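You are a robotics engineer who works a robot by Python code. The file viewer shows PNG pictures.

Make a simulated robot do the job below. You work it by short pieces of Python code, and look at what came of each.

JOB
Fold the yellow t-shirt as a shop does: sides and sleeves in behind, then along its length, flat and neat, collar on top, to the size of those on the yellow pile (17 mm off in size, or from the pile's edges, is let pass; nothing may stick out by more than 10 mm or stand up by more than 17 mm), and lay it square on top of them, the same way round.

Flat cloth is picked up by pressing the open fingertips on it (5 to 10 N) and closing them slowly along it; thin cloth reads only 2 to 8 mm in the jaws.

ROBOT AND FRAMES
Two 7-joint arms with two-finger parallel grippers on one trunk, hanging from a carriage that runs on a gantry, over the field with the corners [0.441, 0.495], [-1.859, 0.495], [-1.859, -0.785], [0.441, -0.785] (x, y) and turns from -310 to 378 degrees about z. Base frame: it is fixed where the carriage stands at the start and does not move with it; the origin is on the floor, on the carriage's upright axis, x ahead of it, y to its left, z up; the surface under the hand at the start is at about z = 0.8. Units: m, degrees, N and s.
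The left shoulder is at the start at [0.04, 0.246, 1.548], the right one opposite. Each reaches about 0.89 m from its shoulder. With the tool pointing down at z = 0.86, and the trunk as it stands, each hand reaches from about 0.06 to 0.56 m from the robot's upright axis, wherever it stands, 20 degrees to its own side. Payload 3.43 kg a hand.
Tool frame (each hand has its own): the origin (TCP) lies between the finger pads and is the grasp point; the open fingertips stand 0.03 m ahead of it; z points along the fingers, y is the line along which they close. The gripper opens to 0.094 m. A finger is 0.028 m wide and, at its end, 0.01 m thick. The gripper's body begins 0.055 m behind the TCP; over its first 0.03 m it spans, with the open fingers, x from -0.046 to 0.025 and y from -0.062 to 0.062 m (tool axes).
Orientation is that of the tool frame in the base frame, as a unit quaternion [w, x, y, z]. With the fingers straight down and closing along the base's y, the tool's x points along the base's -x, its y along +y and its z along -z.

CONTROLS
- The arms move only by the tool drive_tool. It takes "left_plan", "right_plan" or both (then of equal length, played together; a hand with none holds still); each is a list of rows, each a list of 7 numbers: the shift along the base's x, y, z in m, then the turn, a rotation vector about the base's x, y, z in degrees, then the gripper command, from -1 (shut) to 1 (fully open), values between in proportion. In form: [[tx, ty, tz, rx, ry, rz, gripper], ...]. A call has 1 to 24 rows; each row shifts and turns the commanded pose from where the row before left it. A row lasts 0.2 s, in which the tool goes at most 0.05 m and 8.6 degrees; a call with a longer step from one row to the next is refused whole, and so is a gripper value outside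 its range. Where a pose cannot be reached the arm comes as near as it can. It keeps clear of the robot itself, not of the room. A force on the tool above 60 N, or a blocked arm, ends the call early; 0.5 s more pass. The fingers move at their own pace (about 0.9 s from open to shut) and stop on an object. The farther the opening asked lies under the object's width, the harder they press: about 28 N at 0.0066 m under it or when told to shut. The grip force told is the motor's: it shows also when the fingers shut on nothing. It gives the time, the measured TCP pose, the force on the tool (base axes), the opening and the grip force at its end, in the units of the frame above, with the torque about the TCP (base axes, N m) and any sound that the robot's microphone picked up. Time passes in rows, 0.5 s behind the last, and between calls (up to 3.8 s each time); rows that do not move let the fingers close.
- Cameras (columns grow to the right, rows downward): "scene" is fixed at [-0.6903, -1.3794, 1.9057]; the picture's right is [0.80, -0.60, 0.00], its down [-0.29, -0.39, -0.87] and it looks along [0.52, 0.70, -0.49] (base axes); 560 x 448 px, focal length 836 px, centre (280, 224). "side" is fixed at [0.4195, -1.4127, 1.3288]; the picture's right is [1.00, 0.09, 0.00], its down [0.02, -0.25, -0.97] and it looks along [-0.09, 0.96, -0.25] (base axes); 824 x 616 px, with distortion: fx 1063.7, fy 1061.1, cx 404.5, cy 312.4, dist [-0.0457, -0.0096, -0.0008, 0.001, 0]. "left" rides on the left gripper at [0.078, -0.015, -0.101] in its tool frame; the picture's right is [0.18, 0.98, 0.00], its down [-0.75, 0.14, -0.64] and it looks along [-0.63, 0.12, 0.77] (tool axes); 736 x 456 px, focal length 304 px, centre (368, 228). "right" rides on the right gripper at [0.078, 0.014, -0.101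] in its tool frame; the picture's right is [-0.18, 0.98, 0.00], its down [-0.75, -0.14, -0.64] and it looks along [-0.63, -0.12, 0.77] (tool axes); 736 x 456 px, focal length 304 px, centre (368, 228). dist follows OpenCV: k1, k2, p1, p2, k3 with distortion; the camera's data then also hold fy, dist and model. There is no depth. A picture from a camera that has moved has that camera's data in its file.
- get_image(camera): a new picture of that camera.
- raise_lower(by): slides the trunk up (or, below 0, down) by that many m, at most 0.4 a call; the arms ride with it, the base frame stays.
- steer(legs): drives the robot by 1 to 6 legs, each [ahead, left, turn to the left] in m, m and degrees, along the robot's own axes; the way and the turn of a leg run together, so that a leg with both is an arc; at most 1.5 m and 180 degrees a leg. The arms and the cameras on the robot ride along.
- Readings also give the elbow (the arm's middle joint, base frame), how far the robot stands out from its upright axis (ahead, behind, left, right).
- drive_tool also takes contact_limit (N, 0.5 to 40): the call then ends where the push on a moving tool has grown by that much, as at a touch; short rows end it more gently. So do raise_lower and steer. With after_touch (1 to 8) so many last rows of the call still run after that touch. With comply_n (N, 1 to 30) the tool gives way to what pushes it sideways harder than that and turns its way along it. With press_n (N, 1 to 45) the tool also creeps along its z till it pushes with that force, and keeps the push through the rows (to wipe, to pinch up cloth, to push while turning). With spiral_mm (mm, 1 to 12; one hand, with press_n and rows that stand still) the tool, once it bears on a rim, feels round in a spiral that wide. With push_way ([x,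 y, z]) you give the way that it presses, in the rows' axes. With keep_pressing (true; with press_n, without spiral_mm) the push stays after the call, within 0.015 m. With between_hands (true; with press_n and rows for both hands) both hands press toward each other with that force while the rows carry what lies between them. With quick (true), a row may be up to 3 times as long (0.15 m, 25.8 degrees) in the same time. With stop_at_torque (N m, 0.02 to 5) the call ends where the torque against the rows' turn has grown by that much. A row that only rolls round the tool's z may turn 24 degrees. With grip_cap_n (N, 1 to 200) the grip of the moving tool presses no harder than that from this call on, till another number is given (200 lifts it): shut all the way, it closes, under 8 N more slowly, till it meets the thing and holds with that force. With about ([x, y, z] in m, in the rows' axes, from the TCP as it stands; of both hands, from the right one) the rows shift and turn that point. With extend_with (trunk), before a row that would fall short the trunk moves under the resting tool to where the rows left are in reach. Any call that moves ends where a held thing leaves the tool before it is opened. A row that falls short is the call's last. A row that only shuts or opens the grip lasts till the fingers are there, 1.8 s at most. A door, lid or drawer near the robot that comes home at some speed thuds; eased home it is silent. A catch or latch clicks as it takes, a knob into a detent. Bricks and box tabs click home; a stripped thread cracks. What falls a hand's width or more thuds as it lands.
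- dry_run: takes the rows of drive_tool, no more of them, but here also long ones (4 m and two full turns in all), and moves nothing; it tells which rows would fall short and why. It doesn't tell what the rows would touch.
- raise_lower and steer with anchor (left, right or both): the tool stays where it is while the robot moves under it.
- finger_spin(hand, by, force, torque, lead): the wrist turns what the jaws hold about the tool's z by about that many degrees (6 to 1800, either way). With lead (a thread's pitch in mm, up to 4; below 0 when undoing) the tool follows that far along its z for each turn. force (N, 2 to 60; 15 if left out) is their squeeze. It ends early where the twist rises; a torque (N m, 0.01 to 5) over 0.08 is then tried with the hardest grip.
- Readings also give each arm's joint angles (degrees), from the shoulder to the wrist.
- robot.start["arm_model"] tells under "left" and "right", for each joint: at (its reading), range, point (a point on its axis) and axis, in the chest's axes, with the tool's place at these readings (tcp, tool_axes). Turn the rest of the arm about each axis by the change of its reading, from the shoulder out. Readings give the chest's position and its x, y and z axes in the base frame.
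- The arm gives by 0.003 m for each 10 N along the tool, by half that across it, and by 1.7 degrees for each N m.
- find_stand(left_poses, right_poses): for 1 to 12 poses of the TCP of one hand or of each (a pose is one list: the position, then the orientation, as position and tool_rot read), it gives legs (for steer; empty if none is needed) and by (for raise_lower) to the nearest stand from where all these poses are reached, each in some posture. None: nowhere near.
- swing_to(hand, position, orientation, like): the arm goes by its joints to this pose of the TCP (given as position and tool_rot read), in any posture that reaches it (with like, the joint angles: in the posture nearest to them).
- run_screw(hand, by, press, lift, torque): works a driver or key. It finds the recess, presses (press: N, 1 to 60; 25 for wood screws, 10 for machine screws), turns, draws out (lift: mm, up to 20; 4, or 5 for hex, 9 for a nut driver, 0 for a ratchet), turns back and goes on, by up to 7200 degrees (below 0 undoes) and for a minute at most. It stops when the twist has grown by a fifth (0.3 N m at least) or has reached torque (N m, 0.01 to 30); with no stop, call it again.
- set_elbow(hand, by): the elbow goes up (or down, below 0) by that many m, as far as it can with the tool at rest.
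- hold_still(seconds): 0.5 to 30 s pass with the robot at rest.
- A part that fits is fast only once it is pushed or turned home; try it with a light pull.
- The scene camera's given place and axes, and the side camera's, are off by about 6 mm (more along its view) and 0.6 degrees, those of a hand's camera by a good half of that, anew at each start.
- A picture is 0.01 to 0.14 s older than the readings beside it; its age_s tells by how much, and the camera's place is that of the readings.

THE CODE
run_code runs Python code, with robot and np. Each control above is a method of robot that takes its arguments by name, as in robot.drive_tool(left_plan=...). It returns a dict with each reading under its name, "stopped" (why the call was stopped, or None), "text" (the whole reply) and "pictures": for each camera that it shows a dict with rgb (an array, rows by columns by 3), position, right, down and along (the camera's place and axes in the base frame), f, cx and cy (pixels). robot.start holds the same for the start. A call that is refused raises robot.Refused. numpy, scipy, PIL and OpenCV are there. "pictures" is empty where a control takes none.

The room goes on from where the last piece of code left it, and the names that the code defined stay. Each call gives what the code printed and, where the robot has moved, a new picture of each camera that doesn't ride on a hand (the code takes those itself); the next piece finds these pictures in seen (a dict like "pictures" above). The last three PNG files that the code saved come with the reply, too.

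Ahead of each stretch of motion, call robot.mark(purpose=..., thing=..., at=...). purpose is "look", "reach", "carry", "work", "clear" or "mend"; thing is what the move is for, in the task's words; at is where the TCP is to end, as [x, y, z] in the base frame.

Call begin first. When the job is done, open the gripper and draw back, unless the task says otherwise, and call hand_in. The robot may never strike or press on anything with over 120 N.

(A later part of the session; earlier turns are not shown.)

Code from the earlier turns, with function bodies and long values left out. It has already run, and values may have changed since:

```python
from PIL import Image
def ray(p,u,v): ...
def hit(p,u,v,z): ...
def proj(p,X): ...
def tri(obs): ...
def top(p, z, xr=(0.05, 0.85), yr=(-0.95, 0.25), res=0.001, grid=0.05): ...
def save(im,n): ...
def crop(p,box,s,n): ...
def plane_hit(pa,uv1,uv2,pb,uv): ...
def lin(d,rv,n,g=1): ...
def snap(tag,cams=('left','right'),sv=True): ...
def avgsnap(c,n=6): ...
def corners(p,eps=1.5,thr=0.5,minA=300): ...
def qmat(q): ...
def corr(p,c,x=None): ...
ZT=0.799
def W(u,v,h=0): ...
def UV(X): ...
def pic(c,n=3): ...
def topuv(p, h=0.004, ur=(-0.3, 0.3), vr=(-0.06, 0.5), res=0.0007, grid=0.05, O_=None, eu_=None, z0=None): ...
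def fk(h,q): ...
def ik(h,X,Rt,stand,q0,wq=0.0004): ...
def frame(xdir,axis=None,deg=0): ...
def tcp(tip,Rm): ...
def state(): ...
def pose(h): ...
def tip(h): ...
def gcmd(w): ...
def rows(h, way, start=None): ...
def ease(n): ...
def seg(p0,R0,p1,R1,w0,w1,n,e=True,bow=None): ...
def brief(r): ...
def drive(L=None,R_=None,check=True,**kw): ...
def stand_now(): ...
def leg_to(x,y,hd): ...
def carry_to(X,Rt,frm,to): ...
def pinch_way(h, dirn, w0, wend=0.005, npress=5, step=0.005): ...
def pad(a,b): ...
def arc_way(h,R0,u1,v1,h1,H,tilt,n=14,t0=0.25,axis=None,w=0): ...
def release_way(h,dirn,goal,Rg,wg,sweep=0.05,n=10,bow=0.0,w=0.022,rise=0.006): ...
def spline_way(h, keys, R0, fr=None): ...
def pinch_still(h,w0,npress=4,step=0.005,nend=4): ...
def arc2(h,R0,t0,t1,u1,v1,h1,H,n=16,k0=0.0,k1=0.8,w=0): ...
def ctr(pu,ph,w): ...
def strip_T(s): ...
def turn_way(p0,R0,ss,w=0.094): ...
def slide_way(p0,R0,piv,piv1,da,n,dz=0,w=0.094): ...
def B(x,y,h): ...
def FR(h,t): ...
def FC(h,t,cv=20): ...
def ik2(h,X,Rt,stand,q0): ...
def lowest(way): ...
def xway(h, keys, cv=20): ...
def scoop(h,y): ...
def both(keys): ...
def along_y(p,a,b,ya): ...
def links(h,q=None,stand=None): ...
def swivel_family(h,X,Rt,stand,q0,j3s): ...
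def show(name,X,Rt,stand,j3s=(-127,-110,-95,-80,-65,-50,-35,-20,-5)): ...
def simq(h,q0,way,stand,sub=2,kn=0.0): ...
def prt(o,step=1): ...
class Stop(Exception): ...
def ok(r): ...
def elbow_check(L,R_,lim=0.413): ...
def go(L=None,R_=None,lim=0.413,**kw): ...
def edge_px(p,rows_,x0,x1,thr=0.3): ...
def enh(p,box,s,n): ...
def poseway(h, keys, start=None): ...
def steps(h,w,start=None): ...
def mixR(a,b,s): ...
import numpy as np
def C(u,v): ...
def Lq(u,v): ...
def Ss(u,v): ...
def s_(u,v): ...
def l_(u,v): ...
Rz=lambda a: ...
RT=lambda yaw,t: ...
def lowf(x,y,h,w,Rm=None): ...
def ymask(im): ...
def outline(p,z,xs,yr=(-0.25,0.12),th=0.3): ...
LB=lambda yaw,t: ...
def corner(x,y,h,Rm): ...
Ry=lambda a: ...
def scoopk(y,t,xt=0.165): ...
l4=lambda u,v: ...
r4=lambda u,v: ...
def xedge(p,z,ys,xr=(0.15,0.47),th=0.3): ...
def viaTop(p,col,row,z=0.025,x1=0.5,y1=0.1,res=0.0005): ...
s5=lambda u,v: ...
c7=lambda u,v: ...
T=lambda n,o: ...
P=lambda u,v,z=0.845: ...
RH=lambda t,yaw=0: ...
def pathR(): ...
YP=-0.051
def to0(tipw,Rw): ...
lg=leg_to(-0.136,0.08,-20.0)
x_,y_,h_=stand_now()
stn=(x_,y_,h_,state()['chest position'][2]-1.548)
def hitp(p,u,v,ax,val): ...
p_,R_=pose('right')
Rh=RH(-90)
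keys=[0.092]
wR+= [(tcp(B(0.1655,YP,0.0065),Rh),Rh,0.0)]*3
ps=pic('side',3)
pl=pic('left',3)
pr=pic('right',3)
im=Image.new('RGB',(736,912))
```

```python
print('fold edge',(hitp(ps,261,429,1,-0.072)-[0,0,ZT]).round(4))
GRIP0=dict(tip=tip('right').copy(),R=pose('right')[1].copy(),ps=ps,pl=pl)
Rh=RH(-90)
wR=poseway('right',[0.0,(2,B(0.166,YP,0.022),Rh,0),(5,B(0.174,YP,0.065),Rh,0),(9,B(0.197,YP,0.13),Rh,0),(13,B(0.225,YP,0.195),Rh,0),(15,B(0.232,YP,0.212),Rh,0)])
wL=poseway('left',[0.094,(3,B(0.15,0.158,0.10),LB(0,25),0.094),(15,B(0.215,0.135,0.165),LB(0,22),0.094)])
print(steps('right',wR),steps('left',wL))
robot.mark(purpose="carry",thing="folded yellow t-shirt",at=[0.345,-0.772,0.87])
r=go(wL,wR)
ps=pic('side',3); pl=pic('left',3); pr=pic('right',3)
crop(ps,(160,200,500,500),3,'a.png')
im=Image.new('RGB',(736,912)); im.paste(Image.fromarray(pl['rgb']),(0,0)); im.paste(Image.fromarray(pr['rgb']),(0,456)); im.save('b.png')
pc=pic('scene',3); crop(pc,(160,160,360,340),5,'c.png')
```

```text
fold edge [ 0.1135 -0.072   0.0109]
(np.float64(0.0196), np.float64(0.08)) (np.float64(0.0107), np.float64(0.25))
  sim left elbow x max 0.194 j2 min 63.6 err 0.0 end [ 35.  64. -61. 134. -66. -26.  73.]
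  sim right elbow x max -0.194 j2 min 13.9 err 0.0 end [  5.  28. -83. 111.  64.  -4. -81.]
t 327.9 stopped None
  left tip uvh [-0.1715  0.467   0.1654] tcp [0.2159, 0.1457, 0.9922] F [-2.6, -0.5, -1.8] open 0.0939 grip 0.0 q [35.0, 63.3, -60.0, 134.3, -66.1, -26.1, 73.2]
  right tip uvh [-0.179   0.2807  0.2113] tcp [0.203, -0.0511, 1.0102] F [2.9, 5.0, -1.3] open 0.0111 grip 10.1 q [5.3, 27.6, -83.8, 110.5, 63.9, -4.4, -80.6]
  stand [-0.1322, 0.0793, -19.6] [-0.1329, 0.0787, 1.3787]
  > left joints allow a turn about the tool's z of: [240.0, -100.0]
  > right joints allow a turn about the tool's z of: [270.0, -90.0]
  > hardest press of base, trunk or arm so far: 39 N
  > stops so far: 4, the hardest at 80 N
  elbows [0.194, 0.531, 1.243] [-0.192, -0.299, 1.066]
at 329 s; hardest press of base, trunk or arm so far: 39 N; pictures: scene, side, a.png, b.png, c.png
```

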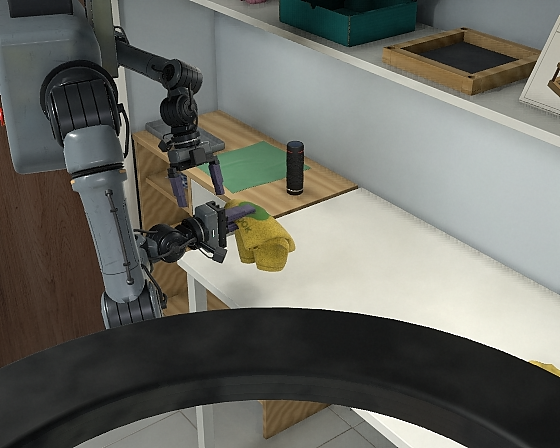

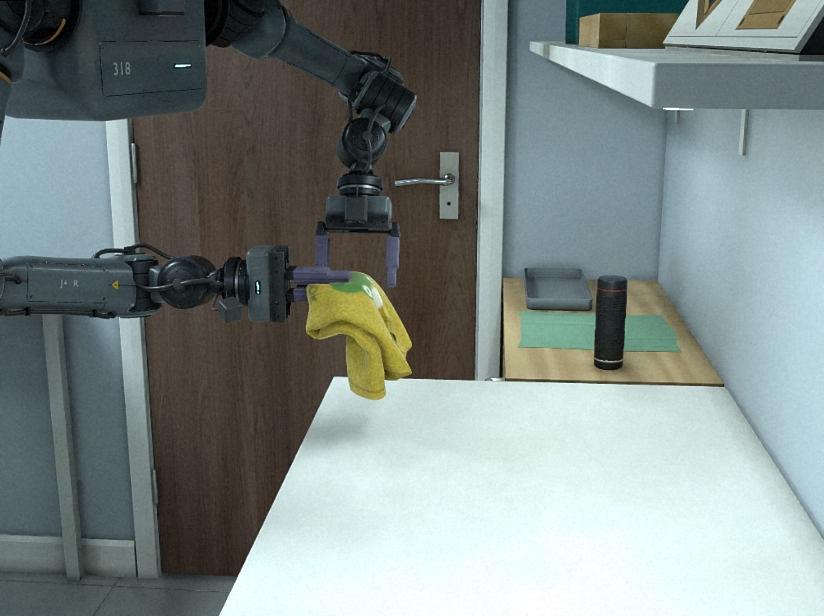

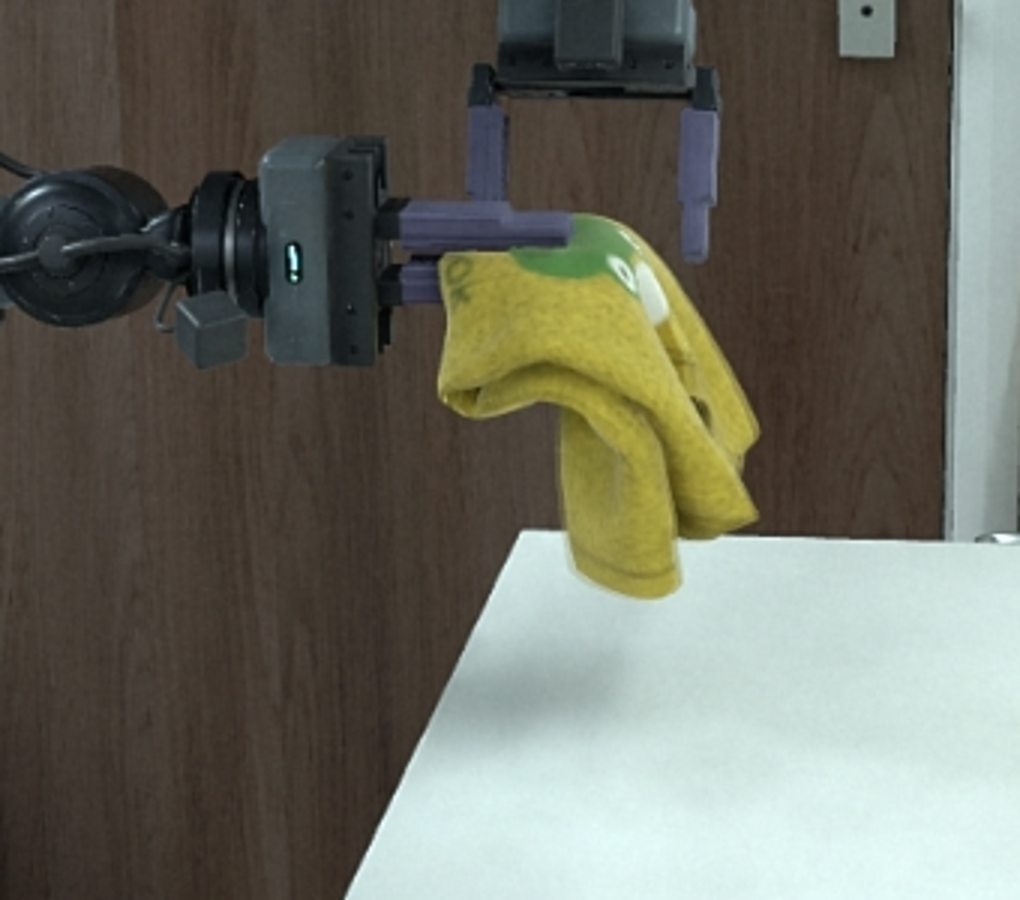

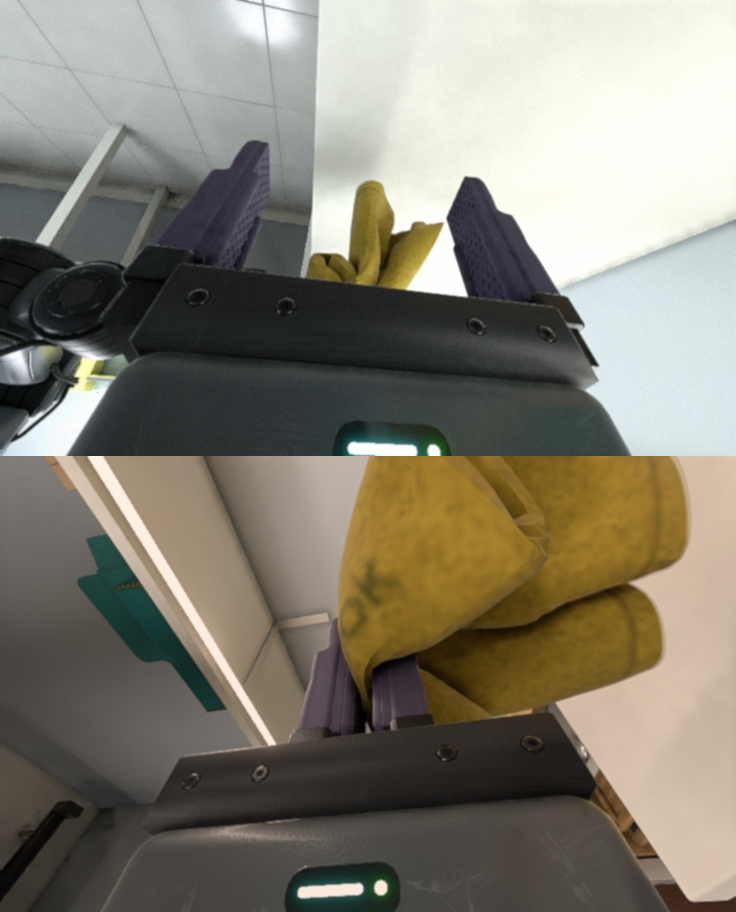

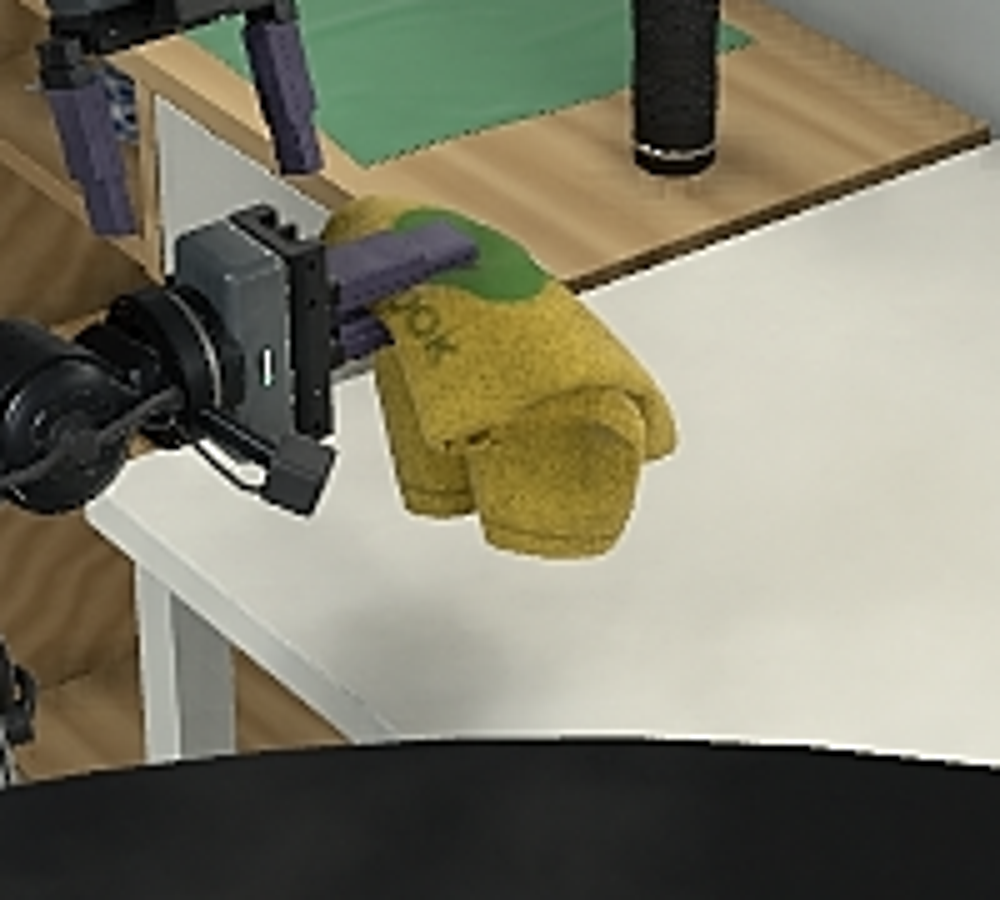

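```python
q0=state()['right_joint angles']
for dz in (-0.17,-0.10,-0.04):
  for tt in (-30,-15):
    st=(stn[0],stn[1],stn[2],dz)
    w=poseway('right',[0.0,(10,B(0.27,YP,0.215),RH(tt),0),(14,B(0.285,YP,0.195),RH(tt),0),(20,B(0.215,YP,0.135),RH(-50),0),(26,B(0.16,YP,0.074),RH(-76),0)])
    o=simq('right',q0,w,st); print(dz,tt); prt(o,5)
    print('   pile links',links('right',o[13][0],(0.047,-0.715,-5.2,dz))[3:].round(3).tolist())
```

```text
-0.17 -30
    [  6.  28. -83. 115.  63. -13. -84.] 0.0 [-0.19  -0.303  1.066]
    [  11.   20.  -74.  125.   65.  -59. -102.] 0.0 [-0.144 -0.273  1.057]
    [  34.   15.  -78.  116.   76. -100. -103.] 0.0 [-0.018 -0.285  1.103]
    [  12.   10.  -64.  115.   70.  -79. -115.] 0.0 [-0.108 -0.224  1.05 ]
    [ -8.  23. -65. 119.  48. -40. -92.] 0.0 [-0.245 -0.258  1.057]
    [-13.  26. -71. 100.  52.   1. -77.] 0.0 [-0.278 -0.261  1.067]
    [-13.  26. -71. 100.  52.   1. -77.] 0.0 [-0.278 -0.261  1.067]
   pile links [[0.226, -1.015, 1.083], [0.314, -0.751, 1.142], [0.378, -0.763, 1.185], [0.404, -0.756, 1.137]]
-0.17 -15
    [  6.  28. -83. 116.  62. -15. -84.] 0.0 [-0.19  -0.303  1.067]
    [  17.   14.  -74.  123.   84.  -72. -119.] 0.0 [-0.099 -0.252  1.058]
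    [  30.    9.  -64.  109.   57. -115.  -99.] 0.0 [-0.015 -0.25   1.091]
    [  21.   12.  -67.  113.   61.  -95. -102.] 0.0 [-0.067 -0.25   1.068]
    [  0.  27. -74. 118.  54. -43. -87.] 0.0 [-0.213 -0.287  1.062]
    [ -6.  28. -81.  99.  60.  -3. -73.] 0.0 [-0.247 -0.28   1.065]
    [ -6.  28. -81.  99.  60.  -3. -73.] 0.0 [-0.247 -0.28   1.065]
   pile links [[0.235, -0.991, 1.085], [0.366, -0.75, 1.161], [0.429, -0.75, 1.207], [0.443, -0.746, 1.153]]
-0.1 -30
    [  5.  25. -83. 101.  61.  -6. -74.] 0.0 [-0.191 -0.287  1.13 ]
    [  9.  24. -75. 116.  51. -51. -82.] 0.0 [-0.161 -0.293  1.133]
    [  9.  11. -56. 112.  36. -82. -87.] 0.0 [-0.126 -0.229  1.118]
    [  2.  12. -55. 110.  34. -67. -88.] 0.0 [-0.165 -0.222  1.113]
    [ -9.  23. -63. 106.  41. -32. -82.] 0.0 [-0.247 -0.252  1.126]
    [-13.  20. -67.  83.  49.   9. -70.] 0.0 [-0.267 -0.228  1.125]
    [-13.  20. -67.  83.  49.   9. -70.] 0.0 [-0.267 -0.228  1.125]
   pile links [[0.121, -0.994, 1.114], [0.306, -0.783, 1.159], [0.378, -0.763, 1.185], [0.404, -0.756, 1.137]]
-0.1 -15
    [  5.  26. -83. 102.  60.  -8. -75.] 0.0 [-0.191 -0.289  1.131]
    [ 10.  22. -70. 117.  47. -64. -83.] 0.0 [-0.149 -0.284  1.13 ]
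    [  14.    4.  -51.  105.   36. -100.  -93.] 0.0 [-0.083 -0.2    1.123]
    [  5.   7. -52. 107.  37. -80. -94.] 0.0 [-0.138 -0.199  1.112]
    [-11.  21. -60. 107.  39. -30. -84.] 0.0 [-0.258 -0.24   1.125]
    [-15.  19. -63.  84.  46.  11. -73.] 0.0 [-0.276 -0.22   1.126]
    [-15.  19. -63.  84.  46.  11. -73.] 0.0 [-0.276 -0.22   1.126]
   pile links [[0.161, -0.959, 1.122], [0.357, -0.761, 1.179], [0.429, -0.75, 1.207], [0.443, -0.746, 1.153]]
-0.04 -30
    [  3.  21. -81.  87.  60.   0. -67.] 0.0 [-0.189 -0.262  1.182]
    [  8.  24. -74. 106.  44. -43. -73.] 0.0 [-0.168 -0.289  1.191]
    [  5.  12. -52. 105.  18. -73. -73.] 0.0 [-0.148 -0.227  1.175]
    [  3.  15. -56. 101.  23. -59. -73.] 0.0 [-0.165 -0.237  1.175]
    [ -5.  21. -67.  94.  39. -25. -73.] 0.0 [-0.227 -0.252  1.182]
    [ -9.  13. -69.  64.  51.  16. -61.] 0.0 [-0.235 -0.195  1.174]
    [ -9.  13. -69.  64.  51.  16. -61.] 0.0 [-0.235 -0.195  1.174]
   pile links [[0.11, -1.004, 1.173], [0.311, -0.802, 1.173], [0.378, -0.763, 1.185], [0.404, -0.756, 1.137]]
-0.04 -15
    [  3.  22. -81.  89.  59.  -2. -67.] 0.0 [-0.19  -0.266  1.183]
    [  8.  23. -70. 108.  37. -55. -72.] 0.0 [-0.161 -0.284  1.189]
    [  7.   2. -43.  99.  15. -89. -81.] 0.0 [-0.117 -0.176  1.174]
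    [  2.   8. -48.  99.  19. -71. -80.] 0.0 [-0.155 -0.198  1.17 ]
    [ -9.  19. -61.  94.  36. -23. -77.] 0.0 [-0.243 -0.235  1.181]
    [-12.  12. -62.  65.  46.  19. -65.] 0.0 [-0.247 -0.187  1.175]
    [-12.  12. -62.  65.  46.  19. -65.] 0.0 [-0.247 -0.187  1.175]
   pile links [[0.13, -0.949, 1.175], [0.358, -0.779, 1.192], [0.429, -0.75, 1.207], [0.443, -0.746, 1.153]]
at 329 s; hardest press of base, trunk or arm so far: 39 N; pictures: none, as the robot has not moved
```

```python
wR=poseway('right',[0.0,(2,B(0.236,YP,0.214),RH(-82),0),(10,B(0.262,YP,0.222),RH(-30),0),(12,B(0.265,YP,0.222),RH(-24),0)])
print(steps('right',wR))
r=go(None,wR)
ps=pic('side',3); pl=pic('left',3); pr=pic('right',3)
crop(ps,(200,150,540,450),3,'a.png')
im=Image.new('RGB',(736,912)); im.paste(Image.fromarray(pl['rgb']),(0,0)); im.paste(Image.fromarray(pr['rgb']),(0,456)); im.save('b.png')
pc=pic('scene',3); crop(pc,(160,140,360,320),5,'c.png')
```

```text
(np.float64(0.0071), np.float64(6.5))
  sim right elbow x max 0.004 j2 min 14.8 err 0.0 end [  39.   15.  -80.  115.   76. -110. -101.]
t 332.6 stopped None
  left tip uvh [-0.1716  0.4669  0.1654] tcp [0.2158, 0.1456, 0.9922] F [-1.4, 0.0, -1.2] open 0.0939 grip 0.0 q [35.1, 63.3, -60.0, 134.5, -66.3, -26.0, 73.4]
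  right tip uvh [-0.148   0.2767  0.2225] tcp [0.2521, -0.051, 1.049] F [1.9, -0.3, -1.1] open 0.0105 grip 12.9 q [34.5, 14.6, -74.8, 116.5, 66.7, -108.9, -96.9]
  stand [-0.1322, 0.0793, -19.6] [-0.133, 0.0787, 1.3776]
  > right joints allow a turn about the tool's z of: [30.0, -120.0]
  > hardest press of base, trunk or arm so far: 39 N
  > stops so far: 4, the hardest at 80 N
  elbows [0.194, 0.531, 1.242] [-0.013, -0.286, 1.106]
at 334 s; hardest press of base, trunk or arm so far: 39 N; pictures: scene, side, a.png, b.png, c.png
```

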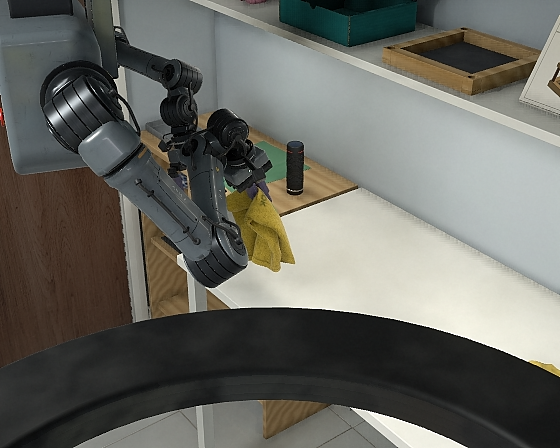

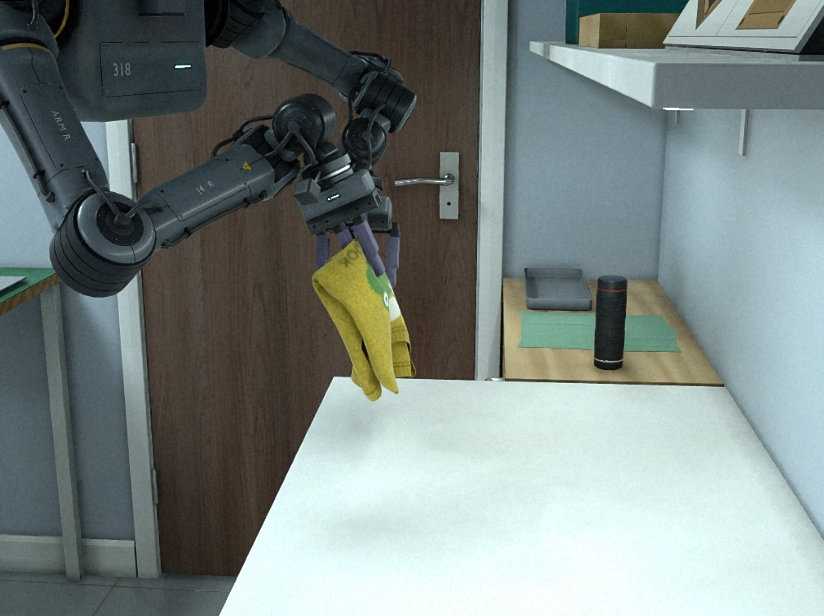

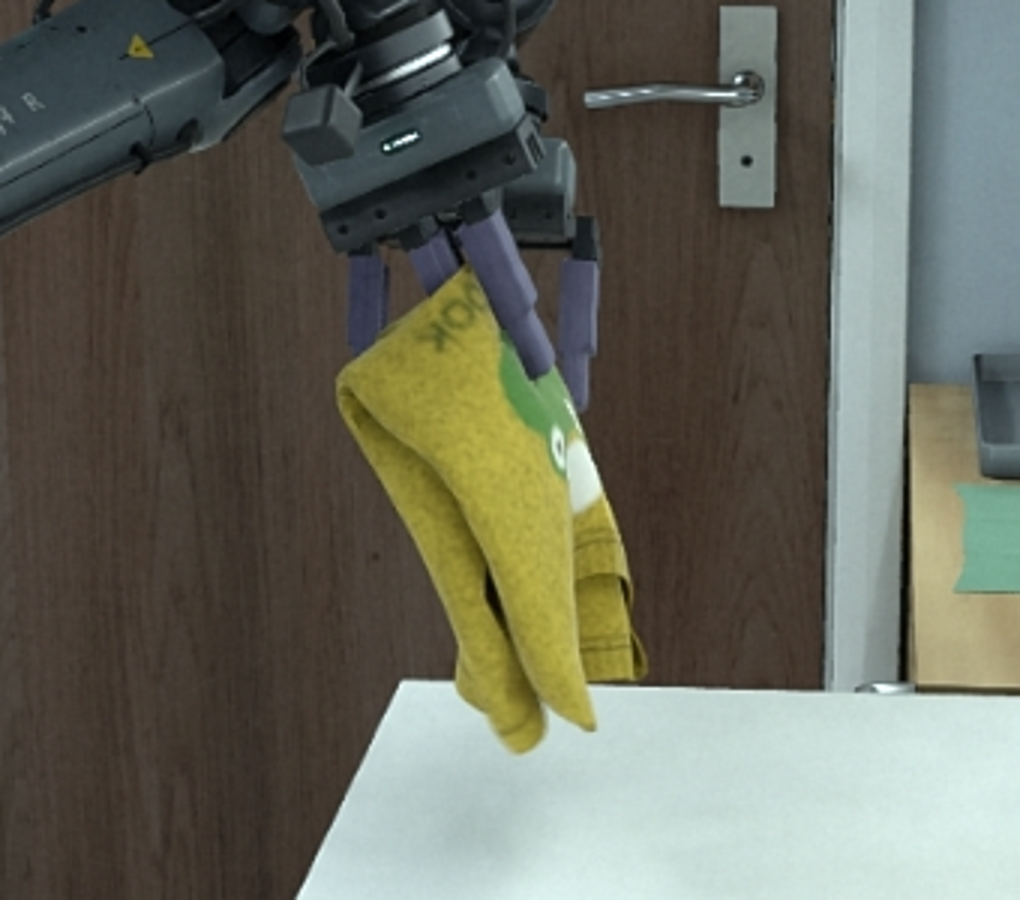

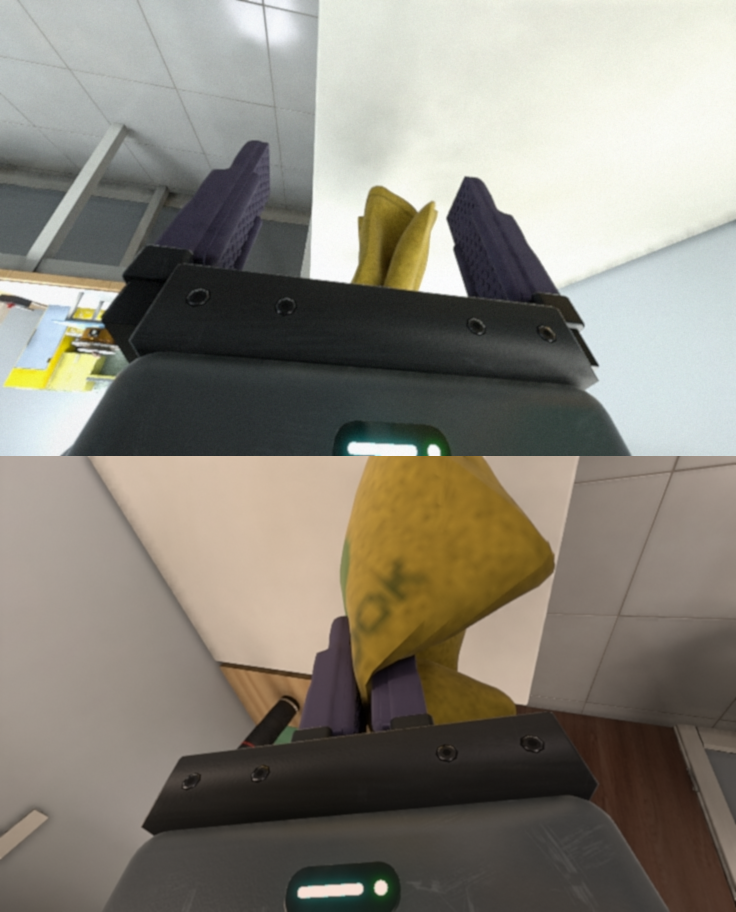

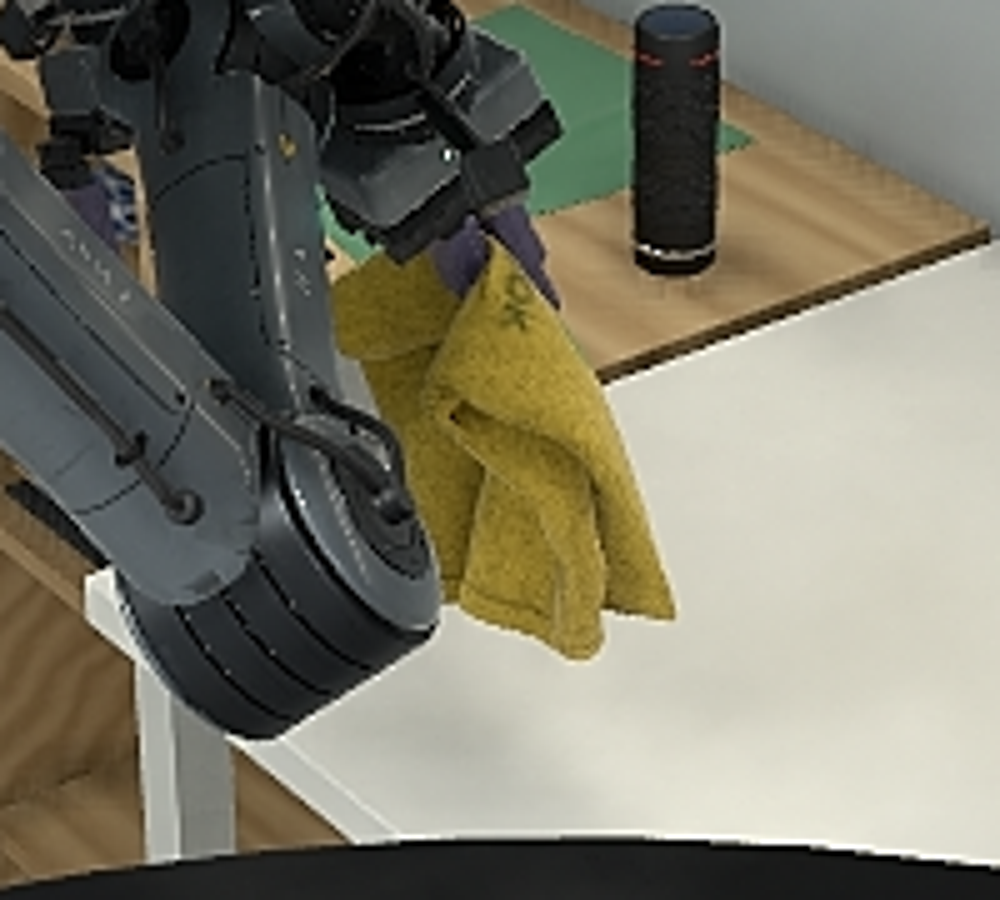

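```python
H=np.array([0,0,ZT])
def T2(n,*obs):
    X,e=tri(list(obs)); print(n,(X-H).round(4),[np.round(np.linalg.norm(k),1) for k in e]); return X
T2('hem R',(ps,373.3,400.7),(pc,277,271.6))
T2('shoulder R',(ps,398.3,393.3),(pc,295,263.6))
T2('fold R',(ps,312.7,276.7),(pc,246,220),(pr,553,102))
T2('hem rear',(ps,352.7,378.3),(pc,252.4,261))
print(tip('right')-H)
crop(pl,(330,170,470,300),7,'a.png')
crop(ps,(330,330,430,410),10,'b.png')
crop(pc,(215,180,305,280),10,'c.png')
```

```text
hem R [ 0.2692 -0.0921  0.0619] [np.float64(0.8), np.float64(0.5)]
shoulder R [ 0.3043 -0.114   0.0808] [np.float64(0.7), np.float64(0.4)]
fold R [ 0.1903 -0.0882  0.2255] [np.float64(2.7), np.float64(1.4), np.float64(4.5)]
hem rear [ 0.2362 -0.0416  0.0766] [np.float64(0.0), np.float64(0.0)]
[ 0.2642 -0.051   0.2225]
at 334 s; hardest press of base, trunk or arm so far: 39 N; pictures: a.png, b.png, c.png
```

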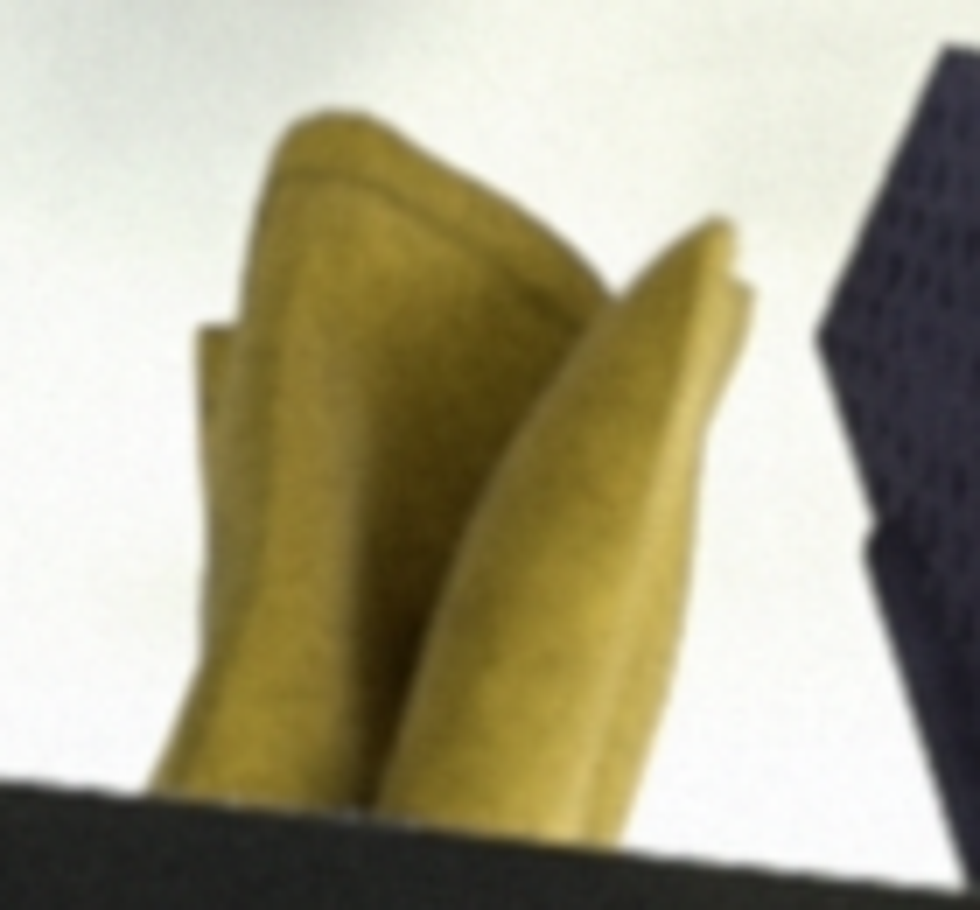

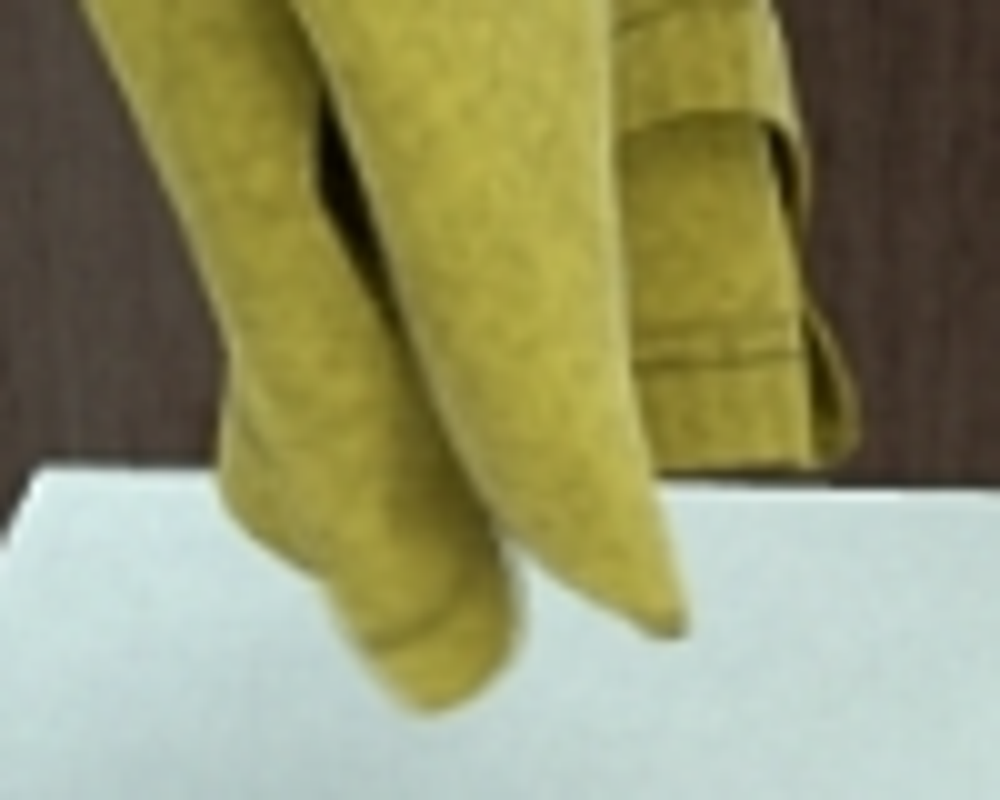

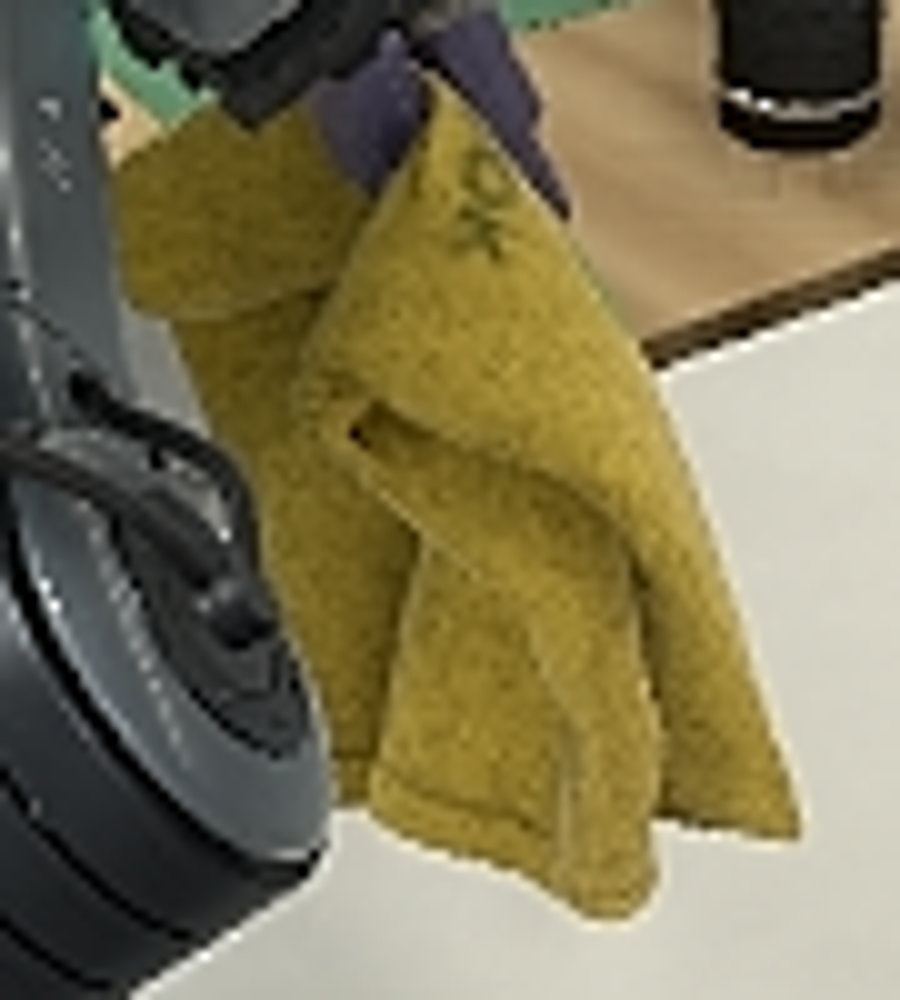

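```python
q0=state()['right_joint angles']
w1=poseway('right',[0.0,(4,B(0.33,YP,0.212),RH(-30),0),(8,B(0.405,YP,0.185),RH(-36),0),(10,B(0.405,YP,0.165),RH(-38),0),(14,B(0.335,YP,0.128),RH(-46),0),(17,B(0.275,YP,0.10),RH(-55),0)])
print(steps('right',w1)); o=simq('right',q0,w1,stn); prt(o,2)
print([links('right',q,stn)[5].round(3).tolist() for q,e,E in o[6:10]])
print(robot.dry_run(right_plan=rows('right',w1))['text'])
w2=poseway('right',[0.0,(3,B(0.225,YP,0.075),RH(-64),0),(6,B(0.187,YP,0.04),RH(-78),0),(9,B(0.162,YP,0.0065),RH(-90),0)],start=w1[-1][:2])
o2=simq('right',o[-1][0],w2,stn); prt(o2,2); print(lowest(w2))
# two-hand reach
def mirror(q): return q
for cv in (10,20):
  for (bx,dz) in [(-0.13,-0.17),(-0.05,-0.17),(-0.13,-0.08),(-0.20,-0.17)]:
    st=(bx,YP,0,dz); s=(tcp(B(0.08,YP-0.06,-0.005),FC('right',-88,cv)),FC('right',-88,cv))
    w=[(*s,0)]+poseway('right',[0,(3,B(0.165,YP-0.056,0.006),FC('right',-88,cv),0),(9,B(0.24,YP-0.056,0.22),FC('right',-60,cv),0),(12,B(0.30,YP-0.056,0.20),FC('right',-55,cv),0),(18,B(0.165,YP-0.056,0.074),FC('right',-75,cv),0)],start=s)
    o3=simq('right',o2[-1][0],w,st); print('cv',cv,st); 
    for i in (0,3,9,12,18): print('    ',o3[i][0].round(0),round(o3[i][1],4),o3[i][2].round(3))
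```

```text
(np.float64(0.0256), np.float64(3.0))
    [  33.   13.  -73.  114.   68. -106. -100.] 0.0 [-0.014 -0.275  1.101]
    [  29.    8.  -66.  108.   68.  -99. -108.] 0.0 [-0.021 -0.242  1.087]
    [  22.   -1.  -55.  102.   64.  -88. -117.] 0.0 [-0.035 -0.184  1.071]
    [  16.  -11.  -41.   94.   51.  -76. -119.] 0.0 [-0.043 -0.123  1.07 ]
    [  12.  -14.  -37.   92.   43.  -69. -118.] 0.0 [-0.059 -0.102  1.067]
    [   6.  -15.  -34.   93.   37.  -62. -117.] 0.0 [-0.086 -0.091  1.06 ]
    [  -3.  -11.  -35.  100.   33.  -55. -115.] 0.0 [-0.144 -0.089  1.049]
    [ -12.   -7.  -35.  105.   27.  -45. -110.] 0.0 [-0.203 -0.095  1.047]
    [ -20.   -1.  -35.  108.   22.  -33. -105.] 0.0 [-0.257 -0.11   1.052]
    [ -20.   -1.  -35.  108.   22.  -33. -105.] 0.0 [-0.257 -0.11   1.052]
[[0.272, -0.051, 1.173], [0.276, -0.051, 1.162], [0.273, -0.051, 1.15], [0.27, -0.051, 1.137]]
every row is in reach
    [ -23.    1.  -35.  108.   20.  -26. -103.] 0.0 [-0.279 -0.118  1.057]
    [-28.   5. -36. 106.  19. -13. -99.] 0.0 [-0.309 -0.132  1.066]
    [-29.   8. -36.  98.  18.   6. -95.] 0.0 [-0.323 -0.142  1.071]
    [-28.   7. -36.  87.  18.  24. -92.] 0.0 [-0.318 -0.142  1.069]
    [-26.   4. -34.  73.  18.  42. -89.] 0.0 [-0.297 -0.133  1.061]
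    [-26.   4. -34.  73.  18.  42. -89.] 0.0 [-0.297 -0.133  1.061]
[ 0.084  0.071  0.057  0.037  0.017 -0.003 -0.021 -0.038 -0.055]
cv 10 (-0.13, -0.051, 0, -0.17)
     [-39.   0. -30.  72.  24.  53. -88.] 0.0 [-0.283 -0.284  1.098]
     [-32.   1. -30.  76.  22.  43. -89.] 0.0 [-0.248 -0.286  1.077]
     [ -39.   -4.  -36.  135.   29.  -32. -116.] 0.0 [-0.283 -0.257  1.101]
     [ -27.   -9.  -30.  127.   29.  -43. -115.] 0.0 [-0.218 -0.229  1.07 ]
     [-44.   4. -31. 104.  20.  16. -96.] 0.0 [-0.305 -0.307  1.115]
cv 10 (-0.05, -0.051, 0, -0.17)
     [-45.  -1. -29.  69.  24.  63. -88.] 0.0 [-0.232 -0.278  1.121]
     [-40.   1. -30.  76.  23.  51. -90.] 0.0 [-0.208 -0.286  1.102]
     [ -55.    1.  -40.  140.   28.  -20. -117.] 0.0 [-0.274 -0.282  1.164]
     [ -43.   -6.  -34.  135.   29.  -34. -118.] 0.0 [-0.219 -0.241  1.116]
     [-53.   6. -33. 105.  22.  25. -97.] 0.0 [-0.264 -0.318  1.153]
cv 10 (-0.13, -0.051, 0, -0.08)
     [-22.  -9. -18.  35.  14.  72. -91.] 0.0 [-0.188 -0.235  1.148]
     [-18.  -8. -19.  42.  14.  62. -91.] 0.0 [-0.166 -0.239  1.141]
     [ -39.   -4.  -27.  121.   17.  -21. -104.] 0.0 [-0.283 -0.26   1.19 ]
     [ -28.   -7.  -23.  114.   16.  -31. -103.] 0.0 [-0.223 -0.241  1.16 ]
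     [-37.  -2. -24.  84.  13.  27. -95.] 0.0 [-0.27  -0.273  1.18 ]
cv 10 (-0.2, -0.051, 0, -0.17)
     [-33.   0. -30.  73.  23.  46. -88.] 0.0 [-0.319 -0.285  1.078]
     [-24.  -0. -29.  73.  21.  38. -88.] 0.0 [-0.275 -0.281  1.058]
     [ -26.   -5.  -31.  128.   29.  -40. -112.] 0.0 [-0.281 -0.25   1.063]
     [ -14.   -9.  -25.  118.   26.  -48. -109.] 0.0 [-0.216 -0.23   1.049]
     [-35.   2. -28. 102.  17.   9. -95.] 0.0 [-0.332 -0.295  1.085]
cv 20 (-0.13, -0.051, 0, -0.17)
     [-37.   9. -34.  76.  20.  50. -88.] 0.0 [-0.274 -0.332  1.094]
     [-30.   9. -33.  79.  17.  41. -87.] 0.0 [-0.238 -0.333  1.074]
     [-34.  12. -31. 136.  16. -37. -91.] 0.0 [-0.255 -0.352  1.085]
     [-22.   9. -26. 129.   6. -47. -80.] 0.0 [-0.19  -0.339  1.055]
     [-41.  14. -32. 106.  15.  13. -89.] 0.0 [-0.286 -0.365  1.109]
cv 20 (-0.05, -0.051, 0, -0.17)
     [-44.   8. -34.  72.  21.  59. -89.] 0.0 [-0.225 -0.327  1.116]
     [-38.   9. -34.  79.  19.  48. -89.] 0.0 [-0.198 -0.335  1.097]
     [-50.  15. -36. 142.  20. -26. -99.] 0.0 [-0.247 -0.366  1.143]
     [-37.  11. -31. 137.  15. -40. -91.] 0.0 [-0.188 -0.349  1.093]
     [-49.  17. -35. 107.  19.  22. -91.] 0.0 [-0.244 -0.377  1.144]
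cv 20 (-0.13, -0.051, 0, -0.08)
     [-23.  -2. -27.  40.  14.  68. -88.] 0.0 [-0.194 -0.273  1.145]
     [-18.  -1. -28.  46.  13.  58. -87.] 0.0 [-0.166 -0.279  1.137]
     [-34.  11. -27. 122.   9. -24. -86.] 0.0 [-0.257 -0.347  1.176]
     [-23.   8. -24. 115.   3. -33. -79.] 0.0 [-0.197 -0.334  1.147]
     [-34.   8. -29.  85.  11.  25. -87.] 0.0 [-0.254 -0.331  1.172]
cv 20 (-0.2, -0.051, 0, -0.17)
     [-31.   9. -33.  76.  18.  44. -87.] 0.0 [-0.31  -0.331  1.075]
     [-23.   8. -32.  76.  15.  36. -86.] 0.0 [-0.265 -0.326  1.056]
     [-21.  11. -28. 129.   8. -44. -82.] 0.0 [-0.255 -0.345  1.055]
     [-10.   7. -22. 120.  -4. -50. -72.] 0.0 [-0.193 -0.327  1.041]
     [-32.  12. -29. 103.  12.   7. -87.] 0.0 [-0.315 -0.351  1.08 ]
at 334 s; hardest press of base, trunk or arm so far: 39 N; pictures: scene, side
```

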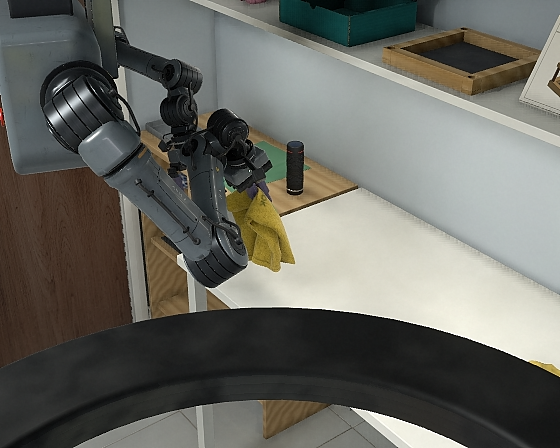

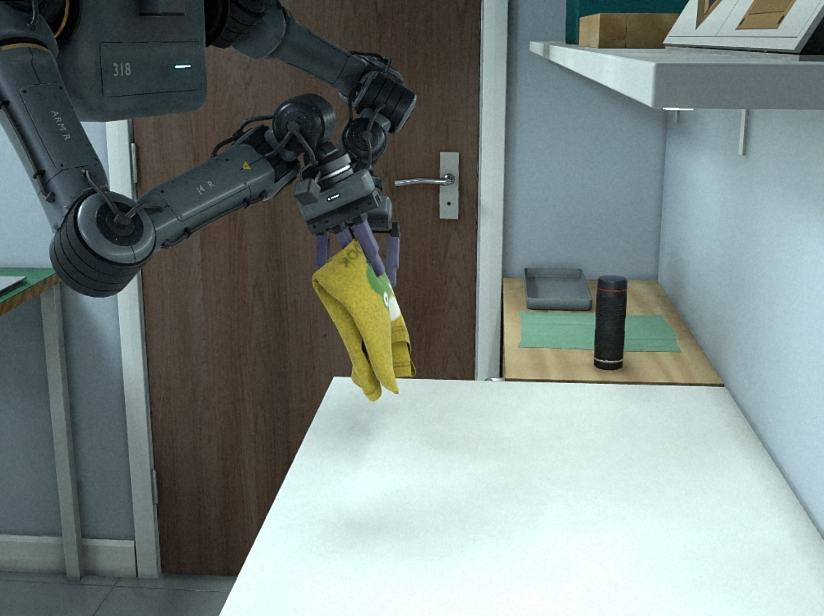

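```python
Y2=-0.125
w1=poseway('right',[0.0,(4,B(0.33,-0.088,0.212),RH(-30),0),(8,B(0.398,Y2+0.002,0.185),RH(-36),0),(10,B(0.402,Y2,0.163),RH(-38),0),(14,B(0.335,Y2,0.125),RH(-46),0),(18,B(0.268,Y2,0.094),RH(-56),0)])
print(steps('right',w1)); o=simq('right',q0,w1,stn); prt(o,2)
assert min(q[1] for q,e,E in o)>-6
robot.mark(purpose="mend",thing="folded yellow t-shirt",at=[0.135,Y2,0.806])
r=go(None,w1)
ps=pic('side',3); pl=pic('left',3); pr=pic('right',3)
crop(ps,(240,290,500,510),4,'a.png')
im=Image.new('RGB',(736,912)); im.paste(Image.fromarray(pl['rgb']),(0,0)); im.paste(Image.fromarray(pr['rgb']),(0,456)); im.save('b.png')
pc=pic('scene',3); crop(pc,(200,200,380,330),6,'c.png')
```

```text
(np.float64(0.0249), np.float64(2.5))
    [  32.   14.  -71.  114.   68. -106. -102.] 0.0 [-0.019 -0.278  1.1  ]
    [  26.    9.  -61.  110.   69.  -99. -114.] 0.0 [-0.033 -0.247  1.082]
    [  18.   -1.  -46.  104.   64.  -88. -126.] 0.0 [-0.052 -0.184  1.063]
    [  12.  -12.  -30.   98.   49.  -76. -131.] 0.0 [-0.059 -0.117  1.064]
    [   9.  -18.  -22.   96.   39.  -69. -131.] 0.0 [-0.068 -0.086  1.067]
    [   3.  -20.  -17.   97.   30.  -62. -130.] 0.0 [-0.091 -0.063  1.067]
    [  -8.  -22.  -14.  104.   20.  -55. -128.] 0.0 [-0.145 -0.039  1.065]
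    [ -17.  -21.  -11.  108.    7.  -47. -123.] 0.0 [-0.194 -0.024  1.07 ]
    [ -24.  -19.   -8.  110.   -3.  -38. -117.] 0.0 [-0.237 -0.022  1.076]
    [ -28.  -18.   -7.  110.   -7.  -33. -114.] 0.0 [-0.256 -0.024  1.08 ]
Traceback (most recent call last):
  File "code141", line 5, in <module>
    assert min(q[1] for q,e,E in o)>-6
           ^^^^^^^^^^^^^^^^^^^^^^^^^^^
AssertionError
at 334 s; hardest press of base, trunk or arm so far: 39 N; pictures: none, as the robot has not moved
```

```python
def land(Y,xf,t0,t1,t2,t3):
    return poseway('right',[0.0,(4,B(0.265+(xf-0.265)*0.5,(YP+Y)/2,0.212),RH(t0),0),(8,B(xf-0.004,Y,0.185),RH(t1),0),(10,B(xf,Y,0.163),RH(t1-2),0),(14,B((xf+0.268)/2,Y,0.125),RH(t2),0),(18,B(0.268,Y,0.094),RH(t3),0)])
for Y,xf,tt in [(YP,0.38,(-30,-36,-46,-56)),(YP,0.38,(-38,-50,-56,-62)),(-0.02,0.38,(-38,-50,-56,-62)),(YP,0.39,(-42,-56,-60,-64))]:
    w=land(Y,xf,*tt)
    for kn in (0,0.002):
        o=simq('right',q0,w,stn,kn=kn); print(Y,xf,tt,kn,[int(q[1]) for q,e,E in o[1::2]],o[9][0].round(0),o[-1][0].round(0))
```

```text
-0.051 0.38 (-30, -36, -46, -56) 0 [10, 5, -2, -9, -11, -10, -7, -3, 1] [   7.  -12.  -38.   97.   43.  -67. -117.] [ -20.    1.  -37.  107.   22.  -31. -103.]
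-0.051 0.38 (-30, -36, -46, -56) 0.002 [10, 5, -2, -8, -10, -9, -5, -1, 2] [   7.  -11.  -39.   97.   42.  -67. -116.] [ -19.    2.  -38.  107.   23.  -31. -101.]
-0.051 0.38 (-38, -50, -56, -62) 0 [12, 5, -1, -3, -3, -1, 2, 5, 8] [   2.   -4.  -40.  101.   28.  -50. -100.] [-16.   9. -44. 105.  26. -23. -94.]
-0.051 0.38 (-38, -50, -56, -62) 0.002 [12, 5, -1, -3, -3, 0, 3, 6, 9] [   2.   -3.  -41.  101.   28.  -50. -100.] [-15.  10. -45. 105.  27. -24. -93.]
-0.02 0.38 (-38, -50, -56, -62) 0 [11, 5, 0, -2, -2, 0, 4, 7, 10] [  6.  -2. -49.  98.  34. -51. -96.] [-10.  11. -55. 102.  36. -25. -91.]
-0.02 0.38 (-38, -50, -56, -62) 0.002 [11, 5, 0, -1, -1, 1, 4, 8, 11] [  6.  -2. -49.  98.  34. -51. -96.] [ -9.  11. -56. 102.  37. -25. -90.]
-0.051 0.39 (-42, -56, -60, -64) 0 [11, 4, 0, 0, 0, 2, 5, 8, 11] [  3.  -0. -43.  99.  25. -43. -94.] [-14.  11. -48. 104.  29. -21. -91.]
-0.051 0.39 (-42, -56, -60, -64) 0.002 [11, 4, 0, 0, 0, 2, 6, 9, 12] [  3.   0. -43.  99.  25. -43. -93.] [-13.  12. -49. 104.  30. -21. -90.]
at 334 s; hardest press of base, trunk or arm so far: 39 N; pictures: none, as the robot has not moved
```

```python
w1=land(YP,0.382,-35,-46,-53,-59); print(steps('right',w1))
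robot.mark(purpose="mend",thing="folded yellow t-shirt",at=[0.135,YP,0.806])
r=go(None,w1)
ps=pic('side',3); pl=pic('left',3); pr=pic('right',3)
crop(ps,(240,290,500,510),4,'a.png')
im=Image.new('RGB',(736,912)); im.paste(Image.fromarray(pl['rgb']),(0,0)); im.paste(Image.fromarray(pr['rgb']),(0,456)); im.save('b.png')
pc=pic('scene',3); crop(pc,(190,200,370,330),6,'c.png')
```

```text
(np.float64(0.0215), np.float64(2.81))
  sim right elbow x max -0.016 j2 min -7.4 err 0.0 end [-18.   5. -41. 106.  24. -27. -98.]
t 337.9 stopped None
  left tip uvh [-0.1712  0.467   0.1656] tcp [0.2162, 0.1458, 0.9924] F [-1.5, 0.2, -2.1] open 0.0939 grip 0.3 q [35.1, 63.3, -60.0, 134.4, -66.2, -26.1, 73.2]
  right tip uvh [-0.1438  0.2763  0.0937] tcp [0.2427, -0.0508, 0.9081] F [2.6, 1.5, -1.0] open 0.0102 grip 11.5 q [-18.3, 5.3, -40.5, 106.0, 24.4, -26.7, -97.9]
  stand [-0.1322, 0.0793, -19.6] [-0.1328, 0.0787, 1.3783]
  > right joints allow a turn about the tool's z of: [60.0, -150.0]
  > hardest press of base, trunk or arm so far: 39 N
  > stops so far: 4, the hardest at 80 N
  elbows [0.194, 0.531, 1.243] [-0.261, -0.148, 1.049]
at 339 s; hardest press of base, trunk or arm so far: 39 N; pictures: scene, side, a.png, b.png, c.png
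```

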